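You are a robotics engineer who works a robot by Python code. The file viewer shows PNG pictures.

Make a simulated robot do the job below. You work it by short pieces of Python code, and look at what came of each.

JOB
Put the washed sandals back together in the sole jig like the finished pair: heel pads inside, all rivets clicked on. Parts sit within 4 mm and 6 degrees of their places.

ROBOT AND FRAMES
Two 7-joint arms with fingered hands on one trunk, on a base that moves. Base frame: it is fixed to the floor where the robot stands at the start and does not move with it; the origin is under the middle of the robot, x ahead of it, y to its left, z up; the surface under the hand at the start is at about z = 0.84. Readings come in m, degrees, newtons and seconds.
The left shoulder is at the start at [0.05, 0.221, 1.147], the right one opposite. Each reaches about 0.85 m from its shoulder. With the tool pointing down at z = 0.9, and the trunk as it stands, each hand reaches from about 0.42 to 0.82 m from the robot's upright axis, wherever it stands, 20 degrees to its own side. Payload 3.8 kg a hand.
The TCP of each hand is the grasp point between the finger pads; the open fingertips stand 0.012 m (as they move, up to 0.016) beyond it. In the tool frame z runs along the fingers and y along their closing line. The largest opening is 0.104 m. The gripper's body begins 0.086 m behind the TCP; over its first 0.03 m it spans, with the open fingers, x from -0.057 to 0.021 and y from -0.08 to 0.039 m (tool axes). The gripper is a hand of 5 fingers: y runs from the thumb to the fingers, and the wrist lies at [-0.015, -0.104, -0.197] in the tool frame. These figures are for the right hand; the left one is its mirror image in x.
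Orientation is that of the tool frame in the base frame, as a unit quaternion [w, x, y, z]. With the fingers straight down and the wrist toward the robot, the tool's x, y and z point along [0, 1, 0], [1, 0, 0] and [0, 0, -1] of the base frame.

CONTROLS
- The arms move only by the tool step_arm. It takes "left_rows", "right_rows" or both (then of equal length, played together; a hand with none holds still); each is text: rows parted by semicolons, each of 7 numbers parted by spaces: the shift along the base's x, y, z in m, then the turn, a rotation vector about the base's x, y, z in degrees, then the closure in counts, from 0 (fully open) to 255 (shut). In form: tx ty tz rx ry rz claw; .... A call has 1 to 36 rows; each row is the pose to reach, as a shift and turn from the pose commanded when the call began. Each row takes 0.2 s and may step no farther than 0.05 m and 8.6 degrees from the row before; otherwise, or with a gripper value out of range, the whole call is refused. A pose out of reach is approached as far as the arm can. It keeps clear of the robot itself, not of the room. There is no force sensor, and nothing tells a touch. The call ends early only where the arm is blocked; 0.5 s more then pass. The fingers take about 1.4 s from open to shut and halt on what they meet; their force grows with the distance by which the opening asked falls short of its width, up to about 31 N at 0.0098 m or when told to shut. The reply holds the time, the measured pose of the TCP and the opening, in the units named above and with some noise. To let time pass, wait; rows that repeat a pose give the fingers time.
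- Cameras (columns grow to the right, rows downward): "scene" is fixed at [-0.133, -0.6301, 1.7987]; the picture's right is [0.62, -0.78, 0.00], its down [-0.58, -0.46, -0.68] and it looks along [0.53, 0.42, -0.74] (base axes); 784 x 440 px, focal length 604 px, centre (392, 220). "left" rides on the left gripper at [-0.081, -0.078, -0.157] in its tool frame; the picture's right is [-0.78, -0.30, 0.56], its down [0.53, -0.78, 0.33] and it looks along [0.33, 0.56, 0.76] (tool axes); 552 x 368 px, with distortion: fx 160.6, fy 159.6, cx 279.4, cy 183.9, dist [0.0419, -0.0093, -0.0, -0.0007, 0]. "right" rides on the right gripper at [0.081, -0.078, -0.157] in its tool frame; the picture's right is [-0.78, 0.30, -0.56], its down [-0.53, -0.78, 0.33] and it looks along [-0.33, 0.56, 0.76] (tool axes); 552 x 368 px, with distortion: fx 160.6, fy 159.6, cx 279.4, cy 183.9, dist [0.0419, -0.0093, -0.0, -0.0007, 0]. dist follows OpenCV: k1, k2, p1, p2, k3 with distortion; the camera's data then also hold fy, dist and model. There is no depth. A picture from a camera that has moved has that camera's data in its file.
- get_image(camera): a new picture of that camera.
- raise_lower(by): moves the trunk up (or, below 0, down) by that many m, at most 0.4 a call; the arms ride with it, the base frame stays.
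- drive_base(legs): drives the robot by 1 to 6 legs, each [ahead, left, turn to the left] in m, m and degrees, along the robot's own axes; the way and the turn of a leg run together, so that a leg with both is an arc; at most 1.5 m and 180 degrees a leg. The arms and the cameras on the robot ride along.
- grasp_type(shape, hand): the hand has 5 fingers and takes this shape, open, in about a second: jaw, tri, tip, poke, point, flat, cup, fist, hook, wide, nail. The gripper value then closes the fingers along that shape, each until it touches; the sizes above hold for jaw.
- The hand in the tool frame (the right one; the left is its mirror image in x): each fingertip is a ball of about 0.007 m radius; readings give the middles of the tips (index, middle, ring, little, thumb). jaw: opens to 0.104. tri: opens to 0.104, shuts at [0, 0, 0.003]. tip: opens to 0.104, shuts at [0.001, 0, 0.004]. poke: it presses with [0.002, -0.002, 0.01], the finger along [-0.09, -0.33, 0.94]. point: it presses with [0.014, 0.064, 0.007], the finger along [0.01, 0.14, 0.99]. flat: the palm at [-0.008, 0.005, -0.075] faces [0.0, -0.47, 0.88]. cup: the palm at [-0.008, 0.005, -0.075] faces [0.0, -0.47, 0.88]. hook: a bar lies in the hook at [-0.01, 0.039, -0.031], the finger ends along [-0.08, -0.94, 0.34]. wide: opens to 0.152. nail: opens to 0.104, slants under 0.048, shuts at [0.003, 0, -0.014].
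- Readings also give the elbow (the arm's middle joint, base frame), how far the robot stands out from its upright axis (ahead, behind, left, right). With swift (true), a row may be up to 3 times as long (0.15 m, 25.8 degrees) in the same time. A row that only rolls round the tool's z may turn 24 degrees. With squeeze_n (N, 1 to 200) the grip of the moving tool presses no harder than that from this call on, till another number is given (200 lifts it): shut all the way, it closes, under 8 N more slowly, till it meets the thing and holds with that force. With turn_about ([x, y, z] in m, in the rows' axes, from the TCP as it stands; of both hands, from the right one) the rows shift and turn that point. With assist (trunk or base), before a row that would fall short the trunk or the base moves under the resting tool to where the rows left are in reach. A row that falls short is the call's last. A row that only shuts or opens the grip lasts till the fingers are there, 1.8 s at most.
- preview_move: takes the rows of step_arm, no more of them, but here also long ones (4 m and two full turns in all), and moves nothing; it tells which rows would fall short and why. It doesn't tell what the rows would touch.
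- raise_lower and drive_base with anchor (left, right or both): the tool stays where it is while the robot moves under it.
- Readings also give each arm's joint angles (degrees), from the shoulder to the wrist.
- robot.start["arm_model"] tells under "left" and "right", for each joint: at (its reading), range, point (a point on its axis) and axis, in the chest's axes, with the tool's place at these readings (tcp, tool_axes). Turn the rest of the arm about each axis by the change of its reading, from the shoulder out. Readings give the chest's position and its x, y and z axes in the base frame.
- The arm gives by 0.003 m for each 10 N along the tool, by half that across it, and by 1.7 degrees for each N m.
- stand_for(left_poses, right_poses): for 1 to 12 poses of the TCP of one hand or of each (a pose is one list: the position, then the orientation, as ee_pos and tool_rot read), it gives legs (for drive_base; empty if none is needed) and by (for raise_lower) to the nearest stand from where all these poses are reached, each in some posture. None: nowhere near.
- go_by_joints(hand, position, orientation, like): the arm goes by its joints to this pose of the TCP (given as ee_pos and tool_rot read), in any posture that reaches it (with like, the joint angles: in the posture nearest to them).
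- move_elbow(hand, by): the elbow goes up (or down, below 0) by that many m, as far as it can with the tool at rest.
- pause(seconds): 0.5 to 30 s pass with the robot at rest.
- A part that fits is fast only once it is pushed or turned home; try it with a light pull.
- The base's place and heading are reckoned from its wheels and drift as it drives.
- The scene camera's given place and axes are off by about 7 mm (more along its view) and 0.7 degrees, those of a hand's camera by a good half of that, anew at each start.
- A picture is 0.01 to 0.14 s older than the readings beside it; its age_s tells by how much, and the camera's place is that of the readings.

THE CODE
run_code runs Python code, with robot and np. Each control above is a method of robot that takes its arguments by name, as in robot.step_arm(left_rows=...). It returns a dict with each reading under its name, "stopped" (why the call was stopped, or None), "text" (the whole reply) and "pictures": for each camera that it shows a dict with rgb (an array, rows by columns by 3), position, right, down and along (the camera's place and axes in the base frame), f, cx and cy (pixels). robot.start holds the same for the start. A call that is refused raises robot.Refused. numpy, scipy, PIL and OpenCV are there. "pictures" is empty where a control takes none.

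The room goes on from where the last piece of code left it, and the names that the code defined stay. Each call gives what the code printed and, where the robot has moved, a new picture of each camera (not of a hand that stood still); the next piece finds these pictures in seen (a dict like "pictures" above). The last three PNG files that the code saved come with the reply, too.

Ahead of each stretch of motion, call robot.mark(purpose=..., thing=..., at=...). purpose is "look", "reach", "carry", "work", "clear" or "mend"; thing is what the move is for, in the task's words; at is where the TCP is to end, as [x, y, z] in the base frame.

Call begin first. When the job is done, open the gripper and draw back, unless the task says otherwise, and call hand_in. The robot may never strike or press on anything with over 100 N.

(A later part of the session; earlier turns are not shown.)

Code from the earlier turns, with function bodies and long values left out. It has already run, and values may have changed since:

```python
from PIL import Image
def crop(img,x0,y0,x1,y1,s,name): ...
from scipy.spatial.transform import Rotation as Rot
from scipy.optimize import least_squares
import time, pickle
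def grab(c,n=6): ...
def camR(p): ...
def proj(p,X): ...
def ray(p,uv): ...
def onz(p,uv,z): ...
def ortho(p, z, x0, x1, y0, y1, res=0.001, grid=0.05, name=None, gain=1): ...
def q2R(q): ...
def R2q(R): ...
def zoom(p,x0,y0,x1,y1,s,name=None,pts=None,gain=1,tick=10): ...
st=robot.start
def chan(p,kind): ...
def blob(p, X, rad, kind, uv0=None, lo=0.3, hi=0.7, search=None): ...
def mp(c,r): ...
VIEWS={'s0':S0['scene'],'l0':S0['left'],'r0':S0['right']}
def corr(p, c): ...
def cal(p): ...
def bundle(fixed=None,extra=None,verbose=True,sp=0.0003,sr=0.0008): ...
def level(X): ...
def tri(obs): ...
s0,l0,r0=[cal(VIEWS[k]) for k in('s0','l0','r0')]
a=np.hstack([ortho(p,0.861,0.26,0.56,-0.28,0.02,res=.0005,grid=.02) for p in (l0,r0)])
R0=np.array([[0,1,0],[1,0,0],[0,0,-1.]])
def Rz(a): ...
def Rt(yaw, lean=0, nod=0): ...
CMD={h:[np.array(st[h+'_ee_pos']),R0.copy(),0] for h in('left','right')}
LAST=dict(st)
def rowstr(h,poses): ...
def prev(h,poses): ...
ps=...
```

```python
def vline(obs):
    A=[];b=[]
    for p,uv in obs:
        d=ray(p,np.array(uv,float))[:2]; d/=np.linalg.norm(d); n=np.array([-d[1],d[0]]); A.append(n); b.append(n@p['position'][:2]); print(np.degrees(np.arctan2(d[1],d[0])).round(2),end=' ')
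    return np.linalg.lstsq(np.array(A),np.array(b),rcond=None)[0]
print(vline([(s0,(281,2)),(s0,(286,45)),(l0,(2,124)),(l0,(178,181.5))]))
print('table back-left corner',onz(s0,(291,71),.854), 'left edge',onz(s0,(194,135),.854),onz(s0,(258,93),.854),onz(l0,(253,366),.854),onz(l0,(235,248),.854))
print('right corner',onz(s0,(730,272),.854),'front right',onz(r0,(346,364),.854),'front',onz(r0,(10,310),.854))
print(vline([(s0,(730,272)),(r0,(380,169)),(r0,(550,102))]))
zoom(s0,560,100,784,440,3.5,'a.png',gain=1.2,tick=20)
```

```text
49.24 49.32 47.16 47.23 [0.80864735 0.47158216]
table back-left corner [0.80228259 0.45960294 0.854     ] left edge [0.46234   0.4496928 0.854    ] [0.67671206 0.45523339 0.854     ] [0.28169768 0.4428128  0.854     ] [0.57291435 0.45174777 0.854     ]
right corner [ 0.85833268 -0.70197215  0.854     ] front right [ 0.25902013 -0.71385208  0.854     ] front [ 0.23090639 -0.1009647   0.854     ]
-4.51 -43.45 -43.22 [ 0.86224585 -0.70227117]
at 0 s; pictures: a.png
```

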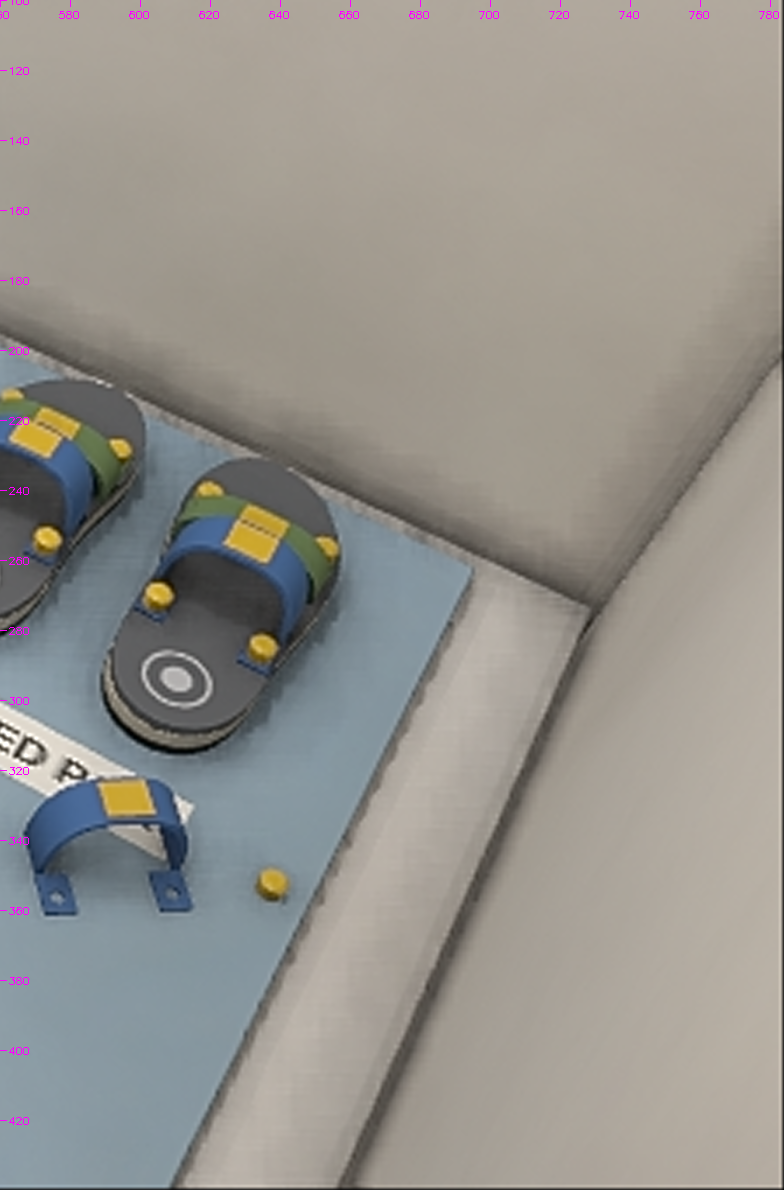

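```python
r=robot.preview_move(left_rows=rowstr('left',[((.4,.2,.95),Rt(-88),0)])); print({k:v for k,v in r.items() if k!='pictures'})
AM=st['arm_model']
def fk(h,q):
    m=AM[h]; R=np.eye(3); t=np.zeros(3); pts=[]; ax=[]
    for i in range(7):
        a=np.array(m['axis'][i]); a=a/np.linalg.norm(a); p=np.array(m['point'][i])
        pts.append(R@p+t); ax.append(R@a)
        th=np.radians(q[i]-m['at'][i]); K=np.array([[0,-a[2],a[1]],[a[2],0,-a[0]],[-a[1],a[0],0]])
        Ri=np.eye(3)+np.sin(th)*K+(1-np.cos(th))*K@K
        t=t+R@(p-Ri@p); R=R@Ri
    return R@np.array(m['tcp'])+t, R@np.array(m['tool_axes']).T, np.array(pts), np.array(ax)
CH=np.array(st['chest axes']).T; CP=np.array(st['chest position'])
for h in('left','right'):
    p,R,pts,ax=fk(h,AM[h]['at']); print(h,(CH@p+CP).round(4),(CH@R).round(3)); print(((pts-p)@R).round(4)); print((ax@R).round(3)[-1])
    print('lens',np.linalg.norm(pts[3]-pts[1]),np.linalg.norm(pts[5]-pts[3]))
    p,R,pts,ax=fk(h,[0,0,0,0,0,0,0]); print(pts.round(3),ax.round(2),p.round(3),R.round(2))
for z in (.95,1.2,1.4,1.6,.7,.5):
    print(z,robot.stand_for(right_poses=[[.7,-.2,z]+R2q(Rt(0))])['text'].replace('\n',' '))
```

```text
{'stopped': None, 'text': 'every row is in reach\nleft fingertips at the last pose, as now bent (base frame): [[0.396, 0.141, 0.947], [0.413, 0.141, 0.946], [0.43, 0.141, 0.95], [0.445, 0.144, 0.969], [0.398, 0.259, 0.948]]', 'every row is in reach': '', 'left fingertips at the last pose, as now bent (base frame)': [[0.396, 0.141, 0.947], [0.413, 0.141, 0.946], [0.43, 0.141, 0.95], [0.445, 0.144, 0.969], [0.398, 0.259, 0.948]]}
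left [0.4675 0.0954 1.1179] [[-0.  1. -0.]
 [ 1.  0.  0.]
 [ 0. -0. -1.]]
[[ 0.057  -0.417  -0.0291]
 [ 0.1261 -0.417  -0.0291]
 [ 0.1745 -0.3455 -0.014 ]
 [ 0.2693 -0.163   0.0036]
 [ 0.1921 -0.1247 -0.0632]
 [ 0.015  -0.1044 -0.1973]
 [ 0.015  -0.0713 -0.1534]]
[-0.    -0.602 -0.799]
lens 0.2934865414290747 0.3293037959088841
[[ 0.04   0.152  0.   ]
 [ 0.04   0.221  0.   ]
 [ 0.04   0.221 -0.087]
 [ 0.069  0.221 -0.292]
 [ 0.04   0.221 -0.397]
 [ 0.04   0.221 -0.62 ]
 [ 0.04   0.221 -0.675]] [[ 0. -1.  0.]
 [ 1.  0.  0.]
 [-0.  0.  1.]
 [ 0. -1.  0.]
 [-0.  0.  1.]
 [ 0. -1.  0.]
 [-0.  0.  1.]] [ 0.005  0.206 -0.84 ] [[-0.   0.8 -0.6]
 [ 1.  -0.  -0. ]
 [-0.  -0.6 -0.8]]
right [ 0.4018 -0.2775  1.0818] [[-0.  1. -0.]
 [ 1.  0. -0.]
 [-0. -0. -1.]]
[[ 0.1257 -0.3513 -0.0651]
 [ 0.0567 -0.3513 -0.0651]
 [-0.0303 -0.3447 -0.0564]
 [-0.2326 -0.3036 -0.0508]
 [-0.1766 -0.2263 -0.1035]
 [-0.015  -0.1044 -0.1973]
 [-0.015  -0.0713 -0.1533]]
[-0.     0.602  0.799]
lens 0.29356386017355746 0.3293411908644286
[[ 0.04  -0.152  0.   ]
 [ 0.04  -0.221  0.   ]
 [ 0.04  -0.221 -0.087]
 [ 0.069 -0.221 -0.292]
 [ 0.04  -0.221 -0.397]
 [ 0.04  -0.221 -0.62 ]
 [ 0.04  -0.221 -0.675]] [[ 0. -1.  0.]
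 [-1.  0. -0.]
 [ 0. -0. -1.]
 [-0. -1.  0.]
 [ 0. -0. -1.]
 [-0. -1.  0.]
 [ 0. -0. -1.]] [ 0.005 -0.206 -0.84 ] [[ 0.   0.8 -0.6]
 [ 1.  -0.  -0. ]
 [-0.  -0.6 -0.8]]
0.95 legs: [[0.0, 0.0, 15.0]] by: 0.0
1.2 legs: [[0.0, 0.0, 15.0]] by: 0.2
1.4 legs: [[-0.075, -0.075, 0.0], [0.0, 0.0, 60.0]] by: 0.2
1.6 legs: None by: None
0.7 legs: [] by: -0.2
0.5 legs: [] by: -0.2
at 0 s; pictures: scene
```

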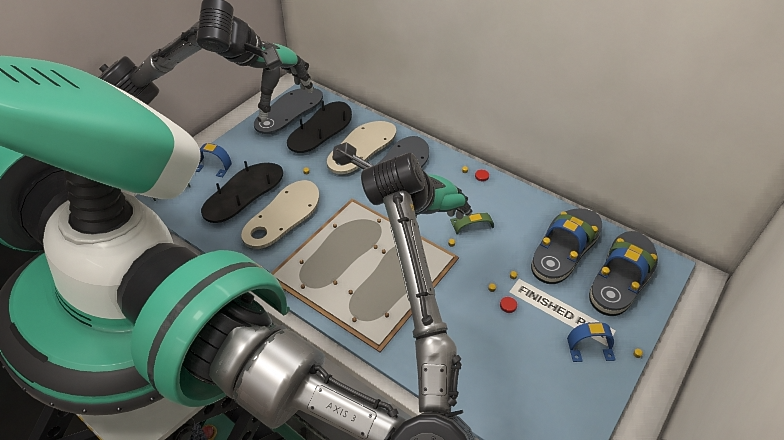

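```python
def rx(a): c,s=np.cos(a),np.sin(a); return np.array([[1,0,0],[0,c,-s],[0,s,c]])
def ry(a): c,s=np.cos(a),np.sin(a); return np.array([[c,0,s],[0,1,0],[-s,0,c]])
def rz(a): c,s=np.cos(a),np.sin(a); return np.array([[c,-s,0],[s,c,0],[0,0,1]])
GE={}
for h in('left','right'):
    p,R,pts,ax=fk(h,[0]*7); GE[h]=dict(S=pts[1],e=pts[3]-pts[1],f=pts[5]-pts[3],Rt0=R,w=(pts[5]-p)@R,sg=1 if h=='left' else -1,rng=np.array(AM[h]['range']))
_q4=np.radians(np.linspace(10.2,150,600))
_d4=np.array([np.linalg.norm(GE['left']['e']+ry(-a)@GE['left']['f']) for a in _q4])
def ik_all(h,p,R,cp=None,ch=None,psis=np.arange(-180,180,5.)):
    # psi: 0 elbow down, 90 outward, 180 up.  returns list of (psi,q,E,W)
    cp=CP if cp is None else cp; ch=CH if ch is None else ch
    g=GE[h]; sg=g['sg']; pc=ch.T@(np.array(p)-cp); Rc=ch.T@R
    W=pc+Rc@g['w']; d=W-g['S']; L=np.linalg.norm(d)
    if L>_d4[0] or L<_d4[-1]: return []
    q4=np.interp(-L,-_d4,_q4); wl=g['e']+ry(-q4)@g['f']; a=wl/L; b=g['e']-a*(g['e']@a); b/=np.linalg.norm(b); Ml=np.array([a,b,np.cross(a,b)]).T
    u=d/L; dn=ch.T@np.array([0,0,-1.]); dn=dn-u*(dn@u); dn/=np.linalg.norm(dn); ou=sg*np.cross(u,dn)
    out=[]
    for ps in psis:
        v=dn*np.cos(np.radians(ps))+ou*np.sin(np.radians(ps)); Rs=np.array([u,v,np.cross(u,v)]).T@Ml.T
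        # Rs = ry(a) rx(b) rz(c)
        b_=np.arcsin(np.clip(-Rs[1,2],-1,1)); a_=np.arctan2(Rs[0,2],Rs[2,2]); c_=np.arctan2(Rs[1,0],Rs[1,1])
        Rw=(Rs@ry(-q4)).T@Rc@g['Rt0'].T
        t=np.arccos(np.clip(Rw[2,2],-1,1)); f=np.arctan2(Rw[1,2],Rw[0,2]); k=np.arctan2(Rw[2,1],-Rw[2,0])
        for s1 in(0,1):
            A,B,C=(a_,b_,c_) if not s1 else (a_+np.pi,np.pi-b_,c_+np.pi)
            for s2 in(0,1):
                F,T,K=(f,t,k) if not s2 else (f+np.pi,-t,k+np.pi)
                q=np.degrees([-A,sg*B,sg*C,q4,sg*F,-T,sg*K]); q=(q+180)%360-180
                if np.all(q>=g['rng'][:,0]-.3) and np.all(q<=g['rng'][:,1]+.3):
                    out.append((ps,q,cp+ch@(g['S']+Rs@g['e']),cp+ch@W))
    return out
def walls(X):
    # distance to the left and right walls
    return min((0.444+(X[0]-.28)*.04)-X[1], X[1]-(-0.72+(X[0]-.26)*.035))
def stand(x,y,a,dz=0):
    pitch=np.radians(8.1-dz*60 if dz<0 else 8.1-dz*30); c=np.array([0.0111-dz*(.42 if dz<0 else .2),0,1.1524+dz])
    return Rz(a)@c+[x,y,0], Rz(a)@ry(pitch)
def rngs(v):
    v=sorted(set(v)); o=[]
    for a in v:
        if o and a-o[-1][1]<=5.1: o[-1][1]=a
        else: o.append([a,a])
    return ' '.join(f'{a:.0f}..{b:.0f}' for a,b in o)
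def feas(h,p,R,sd,marg=.015):
    s=ik_all(h,p,R,*sd)
    if not s: return 'X'
    ok=[a for a in s if walls(a[2])>.072+marg and (a[2][2]>.854+.072+marg or a[2][0]<.14)]
    b=[a for a in ok if a[1][5]<0]
    return f"wristwall {walls(s[0][3]):.2f} d {np.linalg.norm(s[0][3]-(sd[0]+sd[1]@GE[h]['S'])):.2f} psi [{rngs([a[0] for a in b])}] of [{rngs([a[0] for a in s if a[1][5]<0])}]"
for h in('left','right'):
    print([(a[0],a[1].round(0)) for a in ik_all(h,st[h+'_ee_pos'],R0) if np.abs(a[1]-AM[h]['at']).max()<6])
KP=dict(OL=(.40,.207,.875),OR=(.68,.23,.875),ML=(.68,.10,.875),MR=(.40,.085,.875),IL=(.68,.335,.875),IR=(.68,-.005,.875),JL=(.405,-.072,.89),JR=(.41,-.195,.89))
for sd in [(0,0,0,0),(0,0,0,-.1),(0,0,30,0),(0,0,45,0),(0,0,40,-.08),(0.03,0,40,0)]:
    print(sd)
    for n,p in KP.items():
        print(' ',n,'R+92',feas('right',p,Rt(92),stand(*sd)), ' | L-88',feas('left',p,Rt(-88),stand(*sd)),' | L+92',feas('left',p,Rt(92),stand(*sd)))
```

```text
[(np.float64(65.0), array([  88.,   35.,  -49.,  118.,   60., -113.,   63.]))]
[(np.float64(70.0), array([ 42.,  78.,  -2., 136.,  77., -95.,  45.])), (np.float64(75.0), array([ 44.,  83.,  -6., 136.,  80., -90.,  46.]))]
(0, 0, 0, 0)
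  OL R+92 wristwall 0.35 d 0.50 psi [25..140 155..165] of [0..140 155..165]  | L-88 wristwall 0.14 d 0.38 psi [25..25] of [25..130]  | L+92 wristwall 0.35 d 0.37 psi [125..140] of [95..140]
  OR R+92 X  | L-88 X  | L+92 X
  ML R+92 X  | L-88 X  | L+92 X
  MR R+92 wristwall 0.47 d 0.43 psi [40..135 150..155] of [-15..135 150..155]  | L-88 wristwall 0.26 d 0.37 psi [] of [10..135]  | L+92 wristwall 0.47 d 0.42 psi [140..165] of [140..165]
  IL R+92 X  | L-88 X  | L+92 X
  IR R+92 X  | L-88 X  | L+92 X
  JL R+92 wristwall 0.54 d 0.38 psi [45..135] of [15..135]  | L-88 wristwall 0.42 d 0.42 psi [40..140 150..155] of [-15..140 150..155]  | L+92 wristwall 0.54 d 0.53 psi [130..145] of [130..145]
  JR R+92 wristwall 0.42 d 0.39 psi [45..130] of [25..130]  | L-88 wristwall 0.54 d 0.49 psi [25..140 160..170] of [0..140 160..170]  | L+92 X
(0, 0, 0, -0.1)
  OL R+92 wristwall 0.35 d 0.46 psi [60..140 160..175] of [10..140 160..175]  | L-88 wristwall 0.14 d 0.33 psi [] of [35..130]  | L+92 wristwall 0.35 d 0.32 psi [135..150] of [110..150]
  OR R+92 X  | L-88 wristwall 0.13 d 0.61 psi [-145..125] of [-145..125]  | L+92 wristwall 0.33 d 0.59 psi [-30..-10 85..145] of [-30..-10 85..145]
  ML R+92 X  | L-88 wristwall 0.26 d 0.60 psi [-140..-100 -80..125] of [-140..-100 -80..125]  | L+92 wristwall 0.46 d 0.62 psi [-10..15 55..150] of [-10..15 55..150]
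  MR R+92 wristwall 0.47 d 0.39 psi [65..140 155..170] of [15..140 155..170]  | L-88 wristwall 0.26 d 0.32 psi [] of [25..135]  | L+92 wristwall 0.47 d 0.38 psi [140..170] of [140..170]
  IL R+92 X  | L-88 X  | L+92 wristwall 0.23 d 0.58 psi [-125..-125 -55..-5 5..5 70..140] of [-125..-125 -55..5 70..140]
  IR R+92 wristwall 0.57 d 0.62 psi [-140..-105 -75..125] of [-140..-105 -75..125]  | L-88 wristwall 0.36 d 0.61 psi [-140..-135 -45..125] of [-140..-135 -45..125]  | L+92 X
  JL R+92 wristwall 0.54 d 0.34 psi [65..130] of [25..130]  | L-88 wristwall 0.42 d 0.38 psi [65..140 160..165] of [15..140 160..165]  | L+92 wristwall 0.54 d 0.50 psi [140..160] of [140..160]
  JR R+92 wristwall 0.42 d 0.35 psi [65..130] of [35..130]  | L-88 wristwall 0.54 d 0.46 psi [-180..-180 55..145 165..175] of [-180..-180 10..145 165..175]  | L+92 X
(0, 0, 30, 0)
  OL R+92 wristwall 0.35 d 0.38 psi [45..140] of [-20..140]  | L-88 wristwall 0.14 d 0.49 psi [10..30] of [10..130]  | L+92 wristwall 0.35 d 0.48 psi [105..165] of [90..165]
  OR R+92 wristwall 0.33 d 0.62 psi [-145..125] of [-145..125]  | L-88 X  | L+92 X
  ML R+92 wristwall 0.46 d 0.57 psi [-145..130] of [-145..130]  | L-88 X  | L+92 X
  MR R+92 wristwall 0.47 d 0.31 psi [50..145] of [-5..145]  | L-88 wristwall 0.26 d 0.48 psi [-5..45 130..130 155..160] of [-5..130 155..160]  | L+92 wristwall 0.47 d 0.52 psi [95..125] of [95..125]
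  IL R+92 X  | L-88 X  | L+92 X
  IR R+92 wristwall 0.57 d 0.55 psi [-150..130 155..155] of [-150..130 155..155]  | L-88 X  | L+92 X
  JL R+92 wristwall 0.54 d 0.28 psi [-160..-135 50..135 150..155] of [-160..-135 20..135 150..155]  | L-88 wristwall 0.42 d 0.52 psi [20..130] of [20..130]  | L+92 X
  JR R+92 wristwall 0.42 d 0.31 psi [-175..-155 50..135 160..160] of [-175..-155 35..135 160..160]  | L-88 X  | L+92 X
(0, 0, 45, 0)
  OL R+92 wristwall 0.35 d 0.33 psi [50..145] of [-25..145]  | L-88 wristwall 0.14 d 0.55 psi [0..45] of [0..130]  | L+92 wristwall 0.35 d 0.52 psi [85..130] of [85..130]
  OR R+92 wristwall 0.33 d 0.57 psi [-150..130] of [-150..130]  | L-88 X  | L+92 X
  ML R+92 wristwall 0.46 d 0.53 psi [-155..130 155..170] of [-155..130 155..170]  | L-88 X  | L+92 X
  MR R+92 wristwall 0.47 d 0.26 psi [50..140 150..155] of [0..140 150..155]  | L-88 wristwall 0.26 d 0.54 psi [15..130] of [15..130]  | L+92 X
  IL R+92 wristwall 0.23 d 0.62 psi [-145..130] of [-145..130]  | L-88 X  | L+92 X
  IR R+92 wristwall 0.57 d 0.51 psi [-180..-180 -170..-70 15..130 155..175] of [-180..-180 -170..-70 -5..130 155..175]  | L-88 X  | L+92 X
  JL R+92 X  | L-88 X  | L+92 X
  JR R+92 wristwall 0.42 d 0.30 psi [-125..-100 45..75] of [-125..-100 40..75]  | L-88 X  | L+92 X
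(0, 0, 40, -0.08)
  OL R+92 wristwall 0.35 d 0.31 psi [65..140] of [15..140]  | L-88 wristwall 0.14 d 0.50 psi [20..25 160..160] of [20..130 160..160]  | L+92 wristwall 0.35 d 0.48 psi [105..160] of [100..160]
  OR R+92 wristwall 0.33 d 0.55 psi [-145..-35 35..130] of [-145..130]  | L-88 X  | L+92 X
  ML R+92 wristwall 0.46 d 0.51 psi [-160..-75 50..130 155..155] of [-160..-75 0..130 155..155]  | L-88 X  | L+92 X
  MR R+92 X  | L-88 wristwall 0.26 d 0.49 psi [155..170] of [10..130 155..170]  | L+92 X
  IL R+92 wristwall 0.23 d 0.60 psi [-145..130] of [-145..130]  | L-88 X  | L+92 X
  IR R+92 wristwall 0.57 d 0.49 psi [-175..-90 50..130 160..165] of [-175..-90 15..130 160..165]  | L-88 X  | L+92 X
  JL R+92 X  | L-88 wristwall 0.42 d 0.53 psi [70..120] of [70..120]  | L+92 X
  JR R+92 wristwall 0.42 d 0.29 psi [-155..-155 -115..-110 65..75] of [-155..-155 -115..-110 45..75]  | L-88 X  | L+92 X
(0.03, 0, 40, 0)
  OL R+92 wristwall 0.35 d 0.33 psi [50..135] of [-20..135]  | L-88 wristwall 0.14 d 0.50 psi [15..35] of [15..130]  | L+92 wristwall 0.35 d 0.48 psi [90..150] of [90..150]
  OR R+92 wristwall 0.33 d 0.56 psi [-145..130] of [-145..130]  | L-88 X  | L+92 X
  ML R+92 wristwall 0.46 d 0.51 psi [-150..-15 15..130 155..160] of [-150..130 155..160]  | L-88 X  | L+92 X
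  MR R+92 wristwall 0.47 d 0.25 psi [50..150] of [0..150]  | L-88 wristwall 0.26 d 0.49 psi [0..50 130..130 155..165] of [0..130 155..165]  | L+92 X
  IL R+92 wristwall 0.23 d 0.62 psi [-145..130] of [-145..130]  | L-88 X  | L+92 X
  IR R+92 wristwall 0.57 d 0.49 psi [-160..-75 25..130 155..170] of [-160..-75 0..130 155..170]  | L-88 X  | L+92 X
  JL R+92 X  | L-88 wristwall 0.42 d 0.52 psi [35..120] of [35..120]  | L+92 X
  JR R+92 wristwall 0.42 d 0.28 psi [-135..-100 45..75] of [-135..-100 40..75]  | L-88 X  | L+92 X
at 0 s; pictures: none, as the robot has not moved
```

```python
pts=[[0,0,z] for z in np.arange(0,1.5,.1)]+[[x,y,.854] for x in (0,.1,.2) for y in(-.2,-.1,0,.1)]
zoom(s0,0,150,400,440,3.5,'a.png',gain=1.8,tick=20,pts=proj(s0,np.array(pts)))
print(proj(s0,np.array(pts)).round(0).tolist())
zoom(r0,0,280,280,368,5,'b.png',gain=2,tick=20)
for z in (.1,.2,.3,.4): print(z,onz(r0,(128,332),z).round(2),onz(r0,(97,367),z).round(2),onz(r0,(70,325),z).round(2))
print('floor line',onz(r0,(217,346),0),onz(r0,(210,367),0))
```

```text
[[238.0, 527.0], [232.0, 516.0], [224.0, 503.0], [216.0, 490.0], [207.0, 474.0], [197.0, 458.0], [185.0, 439.0], [172.0, 417.0], [158.0, 393.0], [141.0, 365.0], [121.0, 333.0], [99.0, 295.0], [71.0, 249.0], [38.0, 194.0], [-3.0, 126.0], [228.0, 452.0], [187.0, 413.0], [149.0, 378.0], [114.0, 346.0], [274.0, 404.0], [233.0, 370.0], [196.0, 338.0], [161.0, 309.0], [316.0, 362.0], [275.0, 331.0], [238.0, 302.0], [203.0, 276.0]]
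0.1 [ 0.04 -0.28  0.1 ] [-0.07 -0.25  0.1 ] [ 0.03 -0.09  0.1 ]
0.2 [ 0.07 -0.27  0.2 ] [-0.03 -0.25  0.2 ] [ 0.05 -0.1   0.2 ]
0.3 [ 0.09 -0.27  0.3 ] [ 0.   -0.24  0.3 ] [ 0.08 -0.11  0.3 ]
0.4 [ 0.12 -0.26  0.4 ] [ 0.04 -0.24  0.4 ] [ 0.11 -0.12  0.4 ]
floor line [ 0.02966433 -0.74109894  0.        ] [-0.05251629 -0.74694707  0.        ]
at 0 s; pictures: a.png, b.png
```

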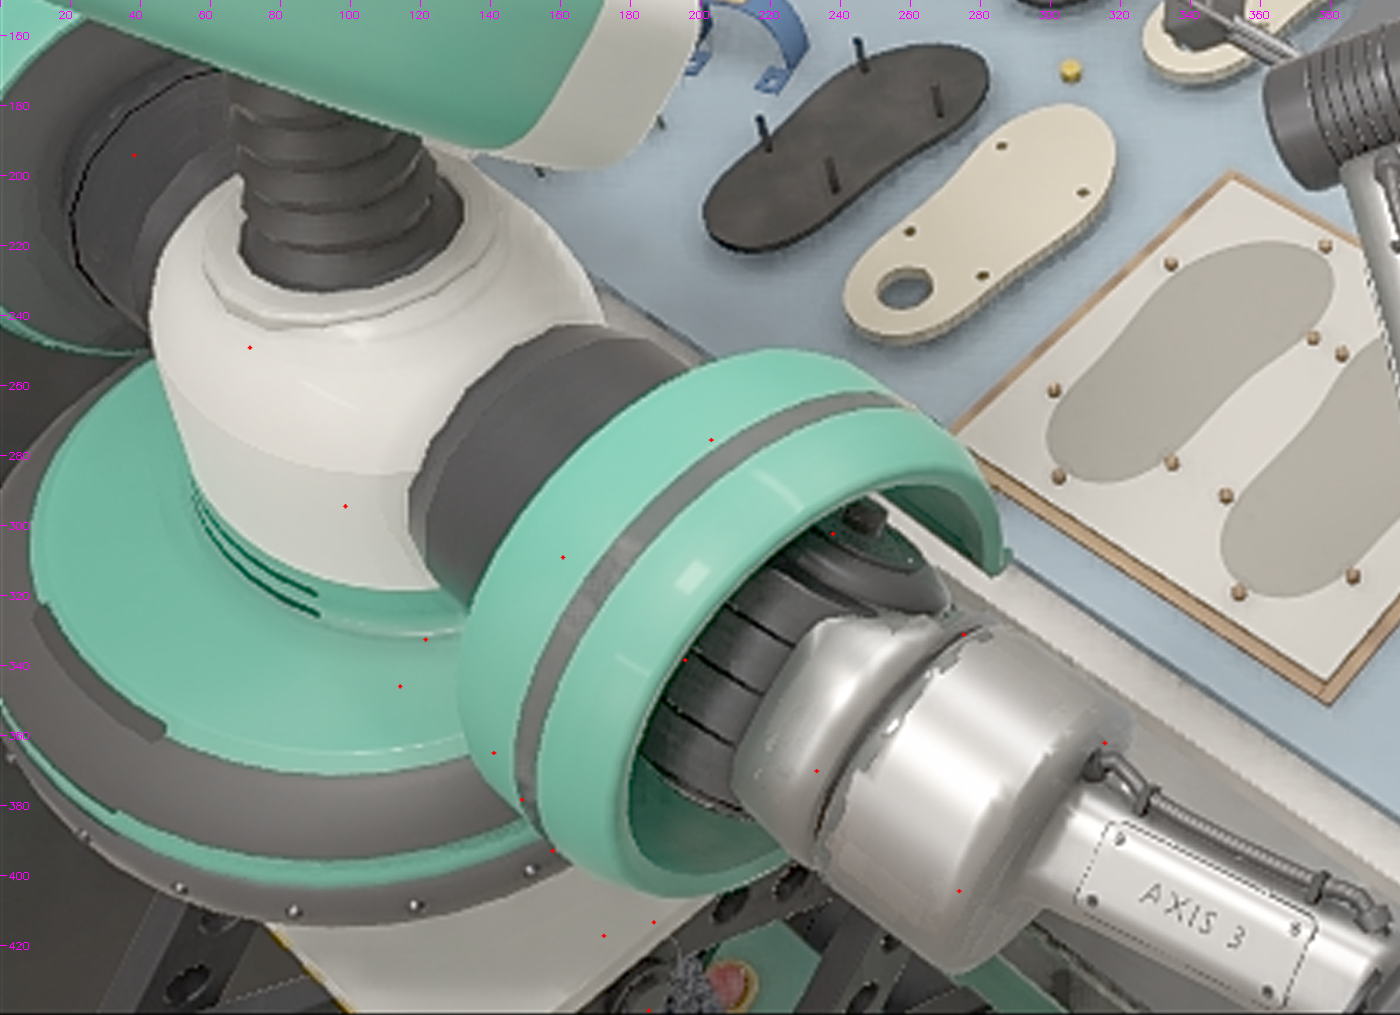

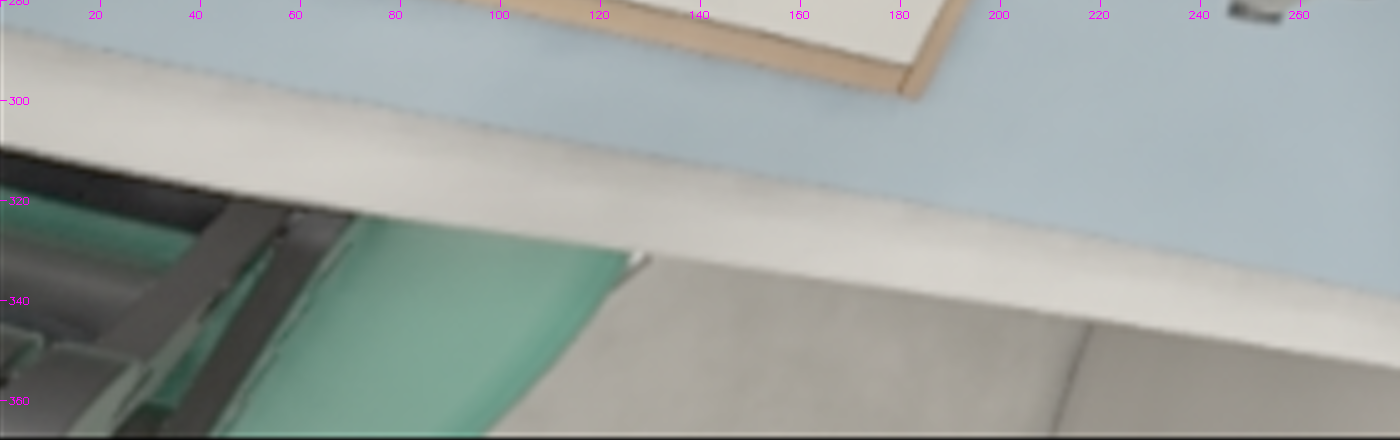

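```python
def score(h,p,R,sd,lo=55,hi=115):
    s=[a for a in ik_all(h,p,R,*sd,psis=np.arange(lo,hi+1,15.)) if a[1][5]<0 and walls(a[2])>.09 and a[2][2]>.95]
    if not s: return -1
    g=GE[h]['rng']; best=max(min((a[1]-g[:,0]).min(),(g[:,1]-a[1]).min()) for a in s)
    d=np.linalg.norm(s[0][3]-(sd[0]+sd[1]@GE[h]['S']))
    return min(best,(0.623-d)*1000)
K={n:(p,Rt(92)) for n,p in KP.items()}
K.update(ILup=((.68,.335,.92),Rt(92)),JRup=((.41,-.195,.95),Rt(92)),JLup=((.405,-.072,.95),Rt(92)),
 BL=((.425,.33,.91),Rt(22)),GL=((.325,.325,.89),Rt(80)),BR=((.53,-.55,.91),Rt(45)),GR=((.6375,-.24,.89),Rt(52)),
 jbL=((.395,-.072,.94),Rt(2)),jgL=((.43,-.07,.92),Rt(2)),jbR=((.40,-.195,.94),Rt(2)),jgR=((.435,-.195,.92),Rt(2)),
 pad1=((.778,-.17,.865),Rt(10)),pad2=((.512,-.40,.865),Rt(30)),hL=((.336,-.073,.89),Rt(70)),hR=((.34,-.197,.89),Rt(70)),
 r1=((.538,.148,.865),Rt(60)),r2=((.769,-.13,.865),Rt(10)),r8=((.565,-.625,.865),Rt(-10)),
 rrR=((.375,-.225,.9),Rt(92)),rrL=((.37,-.044,.9),Rt(92)))
import itertools
t0=time.time(); RES={}
for sd in itertools.product((-.12,-.06,0,.03),(-.06,0,.06),(0,15,25,35,45),(-.1,0,.1)):
    S_=stand(*sd); RES[sd]={n:score('right',p,R,S_) for n,(p,R) in K.items()}
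print(time.time()-t0)
def top(names,k=6):
    for sd in sorted(RES,key=lambda s:-min(RES[s][n] for n in names)-.01*sum(RES[s][n]>3 for n in K))[:k]:
        print(sd,round(min(RES[sd][n] for n in names),1),'fails',[n for n in K if RES[sd][n]<3])
    print()
top(['OL','OR','ML','MR','IR','JL','JR','JRup','JLup'])
top(['IL','ILup','JL','JLup'])
top(['BL','GL','jbL','jgL'])
top(['BR','GR','jbR','jgR','r1','r2','r8','rrR','rrL'])
top(['pad1','pad2','hL','hR'])
```

```text
2.9556148052215576
(-0.06, 0, 35, -0.1) 8.0 fails ['IL', 'ILup', 'jbL', 'jgL', 'jbR', 'jgR', 'hL', 'hR', 'rrL']
(0, 0.06, 25, 0) 7.5 fails ['IL', 'ILup', 'jbL', 'jgL', 'jbR', 'jgR', 'hL', 'hR', 'rrL']
(-0.06, 0.06, 45, 0) 7.4 fails ['IL', 'ILup', 'BR', 'jbL', 'jgL', 'jbR', 'jgR', 'hL', 'r8']
(0, 0.06, 15, -0.1) 7.2 fails ['IL', 'ILup', 'jbL', 'jgL', 'jbR', 'jgR', 'hL', 'hR', 'rrL']
(0, 0.06, 45, 0.1) 7.1 fails ['IL', 'BR', 'jbL', 'jgL', 'jbR', 'jgR', 'hL', 'r8']
(-0.06, 0.06, 35, -0.1) 6.7 fails ['IL', 'ILup', 'BR', 'jbL', 'jgL', 'jbR', 'jgR', 'hL', 'r8']

(-0.06, 0.06, 45, -0.1) 7.3 fails ['MR', 'JRup', 'BR', 'jbL', 'jgL', 'jbR', 'jgR', 'hL', 'r8', 'rrL']
(0.03, 0.06, 45, 0.1) 1.8 fails ['JLup', 'BR', 'jbL', 'jgL', 'jbR', 'jgR', 'hL', 'r8', 'rrL']
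(0, 0.06, 45, 0) 1.8 fails ['MR', 'JLup', 'BR', 'jbL', 'jgL', 'jbR', 'jgR', 'hL', 'r8', 'rrL']
(0, 0.06, 45, -0.1) 0.5 fails ['OL', 'MR', 'JL', 'JRup', 'BR', 'jbL', 'jgL', 'jbR', 'jgR', 'hL', 'r8', 'rrL']
(0, 0.06, 35, -0.1) 0.0 fails ['MR', 'JL', 'BR', 'jbL', 'jgL', 'jbR', 'jgR', 'hL', 'hR', 'rrL']
(-0.12, -0.06, 25, -0.1) -1 fails ['OR', 'ML', 'IL', 'IR', 'ILup', 'jbR', 'pad1']

(-0.12, 0.06, 15, 0.1) 19.3 fails ['OR', 'ML', 'IL', 'IR', 'ILup', 'BR', 'GR', 'pad1', 'r2', 'r8']
(-0.12, 0, 25, 0.1) 15.8 fails ['OR', 'ML', 'IL', 'IR', 'ILup', 'BR', 'GR', 'pad1', 'r2', 'r8']
(-0.12, 0.06, 25, 0.1) 13.1 fails ['OR', 'ML', 'IL', 'IR', 'ILup', 'BR', 'GR', 'pad1', 'r2', 'r8']
(-0.12, -0.06, 35, 0.1) 12.9 fails ['OR', 'ML', 'IL', 'IR', 'ILup', 'pad1', 'r2']
(-0.12, 0.06, 15, 0) 12.3 fails ['OR', 'ML', 'IL', 'IR', 'ILup', 'BR', 'GR', 'pad1', 'r2', 'r8']
(-0.12, 0, 15, -0.1) 10.0 fails ['OR', 'ML', 'IL', 'IR', 'ILup', 'BR', 'pad1', 'r2']

(-0.12, -0.06, 25, -0.1) 1.5 fails ['OR', 'ML', 'IL', 'IR', 'ILup', 'jbR', 'pad1']
(-0.12, -0.06, 25, 0) -1 fails ['OR', 'ML', 'IL', 'IR', 'ILup', 'pad1', 'r2']
(-0.12, -0.06, 35, 0.1) -1 fails ['OR', 'ML', 'IL', 'IR', 'ILup', 'pad1', 'r2']
(-0.12, 0.06, 45, -0.1) -1 fails ['IL', 'ILup', 'BR', 'jbL', 'jgL', 'hL', 'r8']
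(-0.06, -0.06, 35, 0.1) -1 fails ['OR', 'ML', 'IL', 'IR', 'ILup', 'jbL', 'jbR']
(-0.06, 0, 35, 0.1) -1 fails ['OR', 'ML', 'IL', 'IR', 'ILup', 'jbL', 'jbR']

(-0.06, -0.06, 35, 0.1) 5.9 fails ['OR', 'ML', 'IL', 'IR', 'ILup', 'jbL', 'jbR']
(-0.06, 0, 35, 0.1) 5.2 fails ['OR', 'ML', 'IL', 'IR', 'ILup', 'jbL', 'jbR']
(-0.06, 0.06, 45, 0.1) 4.9 fails ['OR', 'IL', 'ILup', 'BR', 'jbL', 'jgL', 'jbR', 'r8']
(0, 0, 15, 0.1) 3.2 fails ['OR', 'ML', 'IL', 'IR', 'ILup', 'jbL', 'jbR']
(-0.12, 0.06, 45, -0.1) 2.3 fails ['IL', 'ILup', 'BR', 'jbL', 'jgL', 'hL', 'r8']
(0.03, -0.06, 15, 0.1) 2.2 fails ['OR', 'ML', 'IL', 'IR', 'ILup', 'BL', 'jbR', 'jgR', 'hR']
at 0 s; pictures: none, as the robot has not moved
```

```python
HANDPTS=np.array([[0,-.06,0,.012],[.006,.059,.003,.012],[-.043,.057,-.019,.012],[-.015,.03,-.07,.04],[-.005,-.045,-.06,.025],[-.015,-.03,-.11,.045],[.081,-.078,-.157,.03]])
def spheres(h,q,cp,ch):
    p,R,pts,ax=fk(h,q); S=[]
    for t in np.linspace(.3,1,4): S.append([*(pts[1]+(pts[3]-pts[1])*t),.05 if t<1 else .073])
    for t in np.linspace(.2,1,5): S.append([*(pts[3]+(pts[5]-pts[3])*t),.04 if t<1 else .06])
    S.append([*pts[6],.05])
    for a in HANDPTS:
        v=a[:3]*([-1,1,1] if h=='left' else 1); S.append([*(p+R@v),a[3]])
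    S=np.array(S); S[:,:3]=S[:,:3]@ch.T+cp; return S
def clear(S,cp,ch,ztop=.92):
    X=S[:,:3]; r=S[:,3]
    w=np.minimum((0.452+(X[:,0]-.28)*.04)-X[:,1], X[:,1]-(-0.725+(X[:,0]-.26)*.035))-r
    edge=0.228-X[:,1]*.042-0.004
    dx=np.maximum(edge-X[:,0],0); dz=np.maximum(np.maximum(X[:,2]-ztop,0.78-X[:,2]),0)
    t=np.hypot(dx,dz)-r
    L=(X-cp)@ch; dr=np.maximum(np.hypot(L[:,0]+.0,L[:,1])-.165,0); dzz=np.maximum(np.abs(L[:,2]+.19)-.05,0); s1=np.hypot(dr,dzz)-r
    s2=np.where(L[:,2]<.1,np.hypot(np.maximum(np.abs(L[:,0])-(.1+.15*(L[:,2]<-.3)),0),np.maximum(np.abs(L[:,1])-.12,0))-r,1)
    return w.min(),t.min(),np.minimum(s1,s2)[3:].min()
from scipy.optimize import differential_evolution
qa=np.array(AM['left']['at'])
def pathc(qa,qb,sd,n=14):
    return np.array([clear(spheres('left',qa+(qb-qa)*t,*sd),*sd) for t in np.linspace(0,1,n)])
for dz,bx in((.22,0),(.22,-.06),(0.1,-.12),(0,-.2)):
    sd=stand(bx,0 if bx==0 else -.04,0,dz); sA=stand(-.05,.02,37,-.1)
    def cost(q):
        c=pathc(qa,q,sd,10); e=clear(spheres('left',q,*sA),*sA); S=spheres('left',q,*sA)
        return -min(c[2:,0].min()+.02,c[:,1].min(),c[:,2].min()+.01,e[0]-.03,e[1]-.03,e[2]+.01,(S[:,2]-S[:,3]).min()-.42,.06)+1e-5*np.abs(q-qa).sum()+max(0,fk('left',q)[0][2]+.35)
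    s=differential_evolution(cost,[(-62,10),(-5,35),(-60,30),(40,140),(-60,150),(-110,60),(-60,160)],maxiter=25,popsize=8,seed=1,polish=False)
    print(dz,bx,s.x.round(0),round(s.fun,3),pathc(qa,s.x,sd).min(0).round(3),np.round(clear(spheres('left',s.x,*sA),*sA),3),fk('left',s.x)[0].round(2))
```

```text
0.22 0 [-15.  14. -17. 136.  10. -86. -57.] -0.031 [0.014 0.043 0.054] [0.066 0.065 0.054] [ 0.36  0.15 -0.37]
0.22 -0.06 [ -52.   -4.   10.  131.    9. -108.  131.] -0.014 [ 0.051  0.011 -0.003] [0.048 0.272 0.03 ] [ 0.07  0.22 -0.5 ]
0.1 -0.12 [ -2.  30. -35. 139.  46. -97. -50.] 0.005 [ 0.049  0.013 -0.012] [ 0.031  0.065 -0.012] [ 0.23  0.06 -0.35]
0 -0.2 [  -7.   27.  -27.  136.   53. -107.  -55.] 0.015 [ 0.047 -0.012 -0.012] [ 0.054  0.064 -0.012] [ 0.21  0.09 -0.36]
at 0 s; pictures: none, as the robot has not moved
```

```python
from scipy.optimize import minimize
def parkcost(q,sd,sA,qa,det=False):
    c=np.array([clear(spheres('left',qa+(q-qa)*t,*sd),*sd,ztop=.89) for t in np.linspace(0,1,16)]); S=spheres('left',q,*sA); e=clear(S,*sA)
    g=GE['left']['rng']
    v=np.array([c[3:,0].min(),c[:,1].min(),c[:,2].min()+.015,e[0]-.02,e[1]-.05,e[2]+.015,(S[:,2]-S[:,3]).min()-.42,(np.minimum(q-g[:,0],g[:,1]-q).min()-3)*.02])
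    if det: return v.round(3),c[:,0].round(3)
    return np.log(np.exp(-v/.006).sum())*.006+2e-6*np.abs(q-qa).sum()
sd=stand(0,0,0,.22); sA=stand(-.05,.02,37,-.1)
for q0 in([-55,10,0,130,10,-80,60],[-50,15,0,135,0,-60,0],[-55,10,0,130,60,-80,60],[-40,15,-10,135,30,-90,-40]):
    s=minimize(parkcost,np.array(q0,float),args=(sd,sA,qa),method='Powell',options=dict(maxfev=500))
    print(s.x.round(0),parkcost(s.x,sd,sA,qa,True),fk('left',s.x)[0].round(2))
```

```text
[-35.   9.  -0. 127.   8. -80.  61.] (array([ 0.033, -0.012,  0.028,  0.026,  0.089,  0.033,  0.044,  0.275]), array([0.014, 0.02 , 0.027, 0.033, 0.039, 0.045, 0.051, 0.056, 0.061,
       0.067, 0.072, 0.077, 0.082, 0.087, 0.093, 0.098])) [ 0.27  0.19 -0.49]
[ -50.   24.    0.  132.    4. -111.   15.] (array([0.018, 0.008, 0.017, 0.044, 0.197, 0.049, 0.116, 0.024]), array([0.014, 0.016, 0.017, 0.018, 0.019, 0.02 , 0.02 , 0.02 , 0.02 ,
       0.02 , 0.02 , 0.02 , 0.02 , 0.019, 0.019, 0.019])) [ 0.03  0.31 -0.45]
[-29.   4.  -3. 129.  77. -80.  39.] (array([0.037, 0.129, 0.035, 0.027, 0.025, 0.035, 0.226, 0.244]), array([0.014, 0.022, 0.029, 0.037, 0.045, 0.052, 0.059, 0.066, 0.073,
       0.08 , 0.087, 0.094, 0.101, 0.107, 0.114, 0.121])) [ 0.26 -0.01 -0.27]
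[-27.   8.  -9. 138.  10. -78. -21.] (array([0.034, 0.057, 0.046, 0.046, 0.057, 0.046, 0.14 , 0.067]), array([0.014, 0.021, 0.028, 0.034, 0.041, 0.048, 0.054, 0.06 , 0.066,
       0.072, 0.078, 0.084, 0.09 , 0.096, 0.102, 0.108])) [ 0.32  0.14 -0.4 ]
at 0 s; pictures: none, as the robot has not moved
```

```python
sA=stand(-.04,.03,38,-.08)
for bx in(-.15,-.2,-.25):
  sd=stand(bx,-.06,0,0)
  for q0 in([-50,20,0,125,5,-90,20],[-35,15,0,125,30,-80,40]):
    s=minimize(parkcost,np.array(q0,float),args=(sd,sA,qa),method='Powell',options=dict(maxfev=450))
    print(bx,s.x.round(0),parkcost(s.x,sd,sA,qa,True)[0],fk('left',s.x)[0].round(2))
```

```text
-0.15 [ -36.    0.   -5.  129.  150. -104.   14.] [0.096 0.024 0.019 0.022 0.069 0.024 0.286 0.152] [ 0.12  0.13 -0.08]
-0.15 [ -20.   19.  -13.  120.   38. -111.   61.] [ 0.08  -0.04  -0.001  0.011  0.042  0.003  0.107  0.022] [ 0.18  0.11 -0.45]
-0.2 [-43.   0.  -3. 124. 140. -90.  25.] [0.094 0.043 0.03  0.03  0.036 0.031 0.248 0.334] [ 0.18  0.09 -0.12]
-0.2 [-35.  15.  -5. 119. 120. -88.  51.] [0.08  0.024 0.033 0.032 0.032 0.033 0.233 0.43 ] [ 0.19  0.04 -0.21]
-0.25 [ -50.   -2.   -0.  140.    7. -111.   12.] [0.094 0.014 0.003 0.066 0.136 0.026 0.154 0.017] [ 0.05  0.16 -0.43]
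-0.25 [-38.   6.  -1. 140.  28. -80.  47.] [0.086 0.007 0.003 0.03  0.046 0.003 0.156 0.028] [ 0.26  0.1  -0.39]
at 0 s; pictures: none, as the robot has not moved
```

```python
def parkcost(q,sd,sA,qa,det=False):
    c=np.array([clear(spheres('left',qa+(q-qa)*t,*sd),*sd,ztop=.88) for t in np.linspace(0,1,14)]); S=spheres('left',q,*sA); e=clear(S,*sA)
    g=GE['left']['rng']
    v=np.array([c[2:,0].min(),c[:,1].min(),c[:,2].min()+.01,e[0]-.03,e[1]-.08,e[2]+.0,(S[:,2]-S[:,3]).min()-.42,(np.minimum(q-g[:,0],g[:,1]-q).min()-3)*.02])
    if det: return v.round(3),c[:,0].round(3)
    return np.log(np.exp(-v/.006).sum())*.006+2e-6*np.abs(q-qa).sum()
for bx,by,a in((-.08,-.14,38),(-.12,-.14,38),(-.16,-.14,38)):
  sd=stand(bx,by,a,0)
  for q0 in([-45,12,0,110,5,-60,30],):
    s=minimize(parkcost,np.array(q0,float),args=(sd,sA,qa),method='Nelder-Mead',options=dict(maxfev=700,initial_simplex=np.vstack([q0,np.array(q0)+np.eye(7)*12])))
    print(bx,s.x.round(0),parkcost(s.x,sd,sA,qa,True),fk('left',s.x)[0].round(2))
```

```text
-0.08 [ -39.   40.   -9.  139.   34. -110.   49.] (array([0.041, 0.014, 0.041, 0.021, 0.094, 0.055, 0.16 , 0.033]), array([0.031, 0.034, 0.041, 0.052, 0.066, 0.082, 0.1  , 0.119, 0.14 ,
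       0.16 , 0.18 , 0.198, 0.214, 0.227])) [ 0.09  0.22 -0.41]
-0.12 [ -49.   32.   -2.  139.    9. -110.   44.] (array([0.044, 0.024, 0.039, 0.025, 0.137, 0.029, 0.15 , 0.033]), array([0.029, 0.034, 0.044, 0.058, 0.075, 0.095, 0.118, 0.143, 0.159,
       0.17 , 0.182, 0.194, 0.208, 0.22 ])) [ 0.08  0.29 -0.43]
-0.16 [ -29.   33.  -18.  134.   13. -108.   31.] (array([0.039, 0.053, 0.047, 0.041, 0.067, 0.052, 0.12 , 0.077]), array([0.027, 0.032, 0.039, 0.05 , 0.064, 0.08 , 0.098, 0.118, 0.14 ,
       0.162, 0.184, 0.206, 0.227, 0.242])) [ 0.15  0.22 -0.45]
at 0 s; pictures: none, as the robot has not moved
```

```python
ps=[robot.get_image(camera='right')['pictures']['right'] for i in range(6)]
print('cam pose noise',np.std([p['position'] for p in ps],0),np.std([p['along'] for p in ps],0))
def show(r,keys=('t','right_ee_pos','right_tool_rot','right_grip_width','right_joint angles','right_elbow','stands out')):
    global LAST
    LAST.update({k:v for k,v in r.items() if k!='pictures'})
    print('stopped:',r['stopped'],{k:r[k] for k in keys if k in r})
robot.mark(purpose='reach',thing='left outsole (step clear of the wall and turn toward the soles)',at=[0.36,-0.13,1.08])
r=robot.drive_base(legs=[[-0.07,-0.08,0],[-0.09,-0.06,38]])
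print(r['text']); show(r)
```

```text
cam pose noise [0. 0. 0.] [0.00000000e+00 5.55111512e-17 0.00000000e+00]
t: 3.5
left_ee_pos: [0.1693, 0.2001, 1.117]
left_tool_rot: [0.0, 0.436, 0.9, 0.0]
left_grip_width: 0.1037
left_shape: jaw
left_fingertips: [[-0.0062, 0.0583, 0.0026], [0.0114, 0.0592, 0.0031], [0.028, 0.0605, 0.0006], [0.0427, 0.0564, -0.0189], [0.0002, -0.0594, 0.0014]]
left_joint angles: [86.2, 33.5, -46.6, 117.8, 57.6, -115.2, 61.3]
left_elbow: [-0.1244, 0.3113, 1.1134]
right_ee_pos: [0.3499, -0.1331, 1.081]
right_tool_rot: [0.0, 0.436, 0.9, -0.001]
right_grip_width: 0.1035
right_shape: jaw
right_fingertips: [[0.0058, 0.0578, 0.0025], [-0.0114, 0.0588, 0.0036], [-0.0283, 0.0593, 0.0002], [-0.0424, 0.0569, -0.0191], [0.0005, -0.0591, 0.0018]]
right_joint angles: [45.4, 82.8, -7.3, 136.0, 80.0, -90.4, 46.5]
right_elbow: [0.255, -0.5007, 1.1334]
trunk travel left (down, up): [-0.225, 0.231]
robot x, y, heading: [-0.1393, -0.166, 38.5]
stands out: [0.544, 0.369, 0.437, 0.583]
chest position: [-0.1307, -0.1574, 1.1531]
chest axes: [[0.777, 0.6136, -0.1407], [-0.6197, 0.7848, 0.0003], [0.1106, 0.0869, 0.9901]]
stopped: None {'t': 3.5, 'right_ee_pos': [0.3499, -0.1331, 1.081], 'right_tool_rot': [0.0, 0.436, 0.9, -0.001], 'right_grip_width': 0.1035, 'right_joint angles': [45.4, 82.8, -7.3, 136.0, 80.0, -90.4, 46.5], 'right_elbow': [0.255, -0.5007, 1.1334], 'stands out': [0.544, 0.369, 0.437, 0.583]}
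at 3 s; pictures: scene, right, left
```

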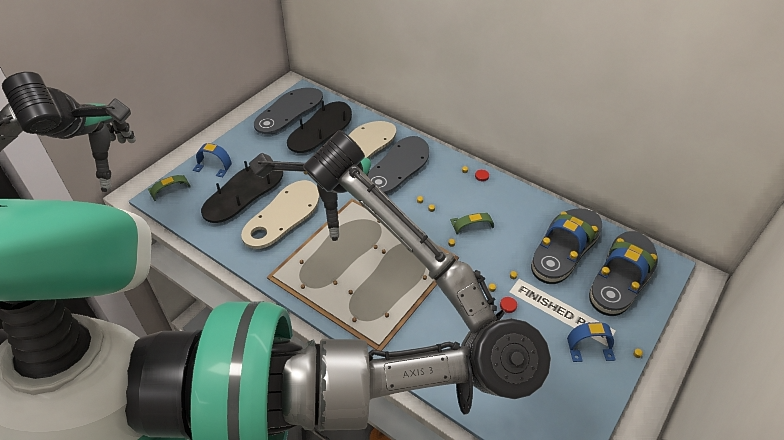

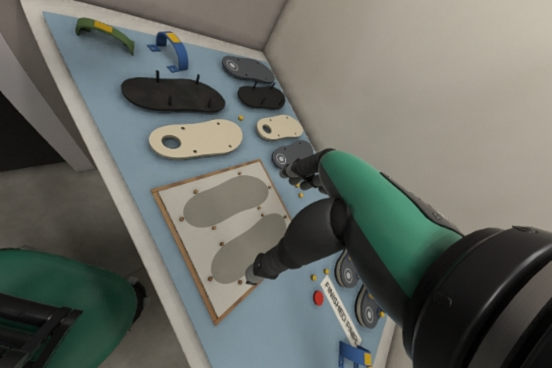

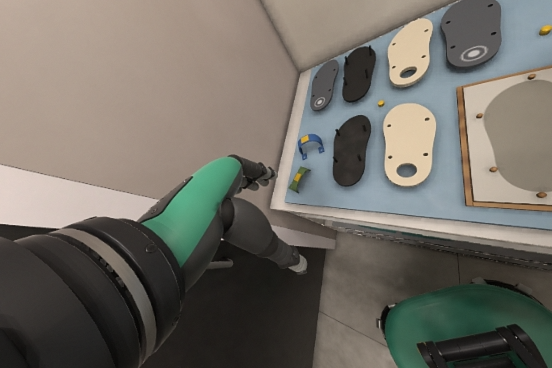

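```python
S1={c:grab(c,8) for c in ('scene','left','right')}
VIEWS.update(s1=S1['scene'],l1=S1['left'],r1=S1['right'])
print({c:{k:S1[c][k].round(4) for k in('position','along')} for c in S1})
s1,l1,r1=[cal(S1[c]) for c in('scene','left','right')]
zoom(l1,0,100,552,368,2.6,'a.png',gain=2,tick=20)
zoom(r1,0,0,330,368,3.5,'b.png',gain=2,tick=20)
zoom(s1,0,0,300,340,4,'c.png',gain=1.8,tick=20)
```

```text
{'scene': {'position': array([-0.133 , -0.6301,  1.7987]), 'along': array([ 0.5289,  0.4203, -0.7373])}, 'left': {'position': array([0.1609, 0.0899, 1.2751]), 'along': array([ 0.228 ,  0.6059, -0.7621])}, 'right': {'position': array([ 0.238 , -0.1166,  1.2378]), 'along': array([ 0.6434,  0.0824, -0.7611])}}
at 3 s; pictures: a.png, b.png, c.png
```

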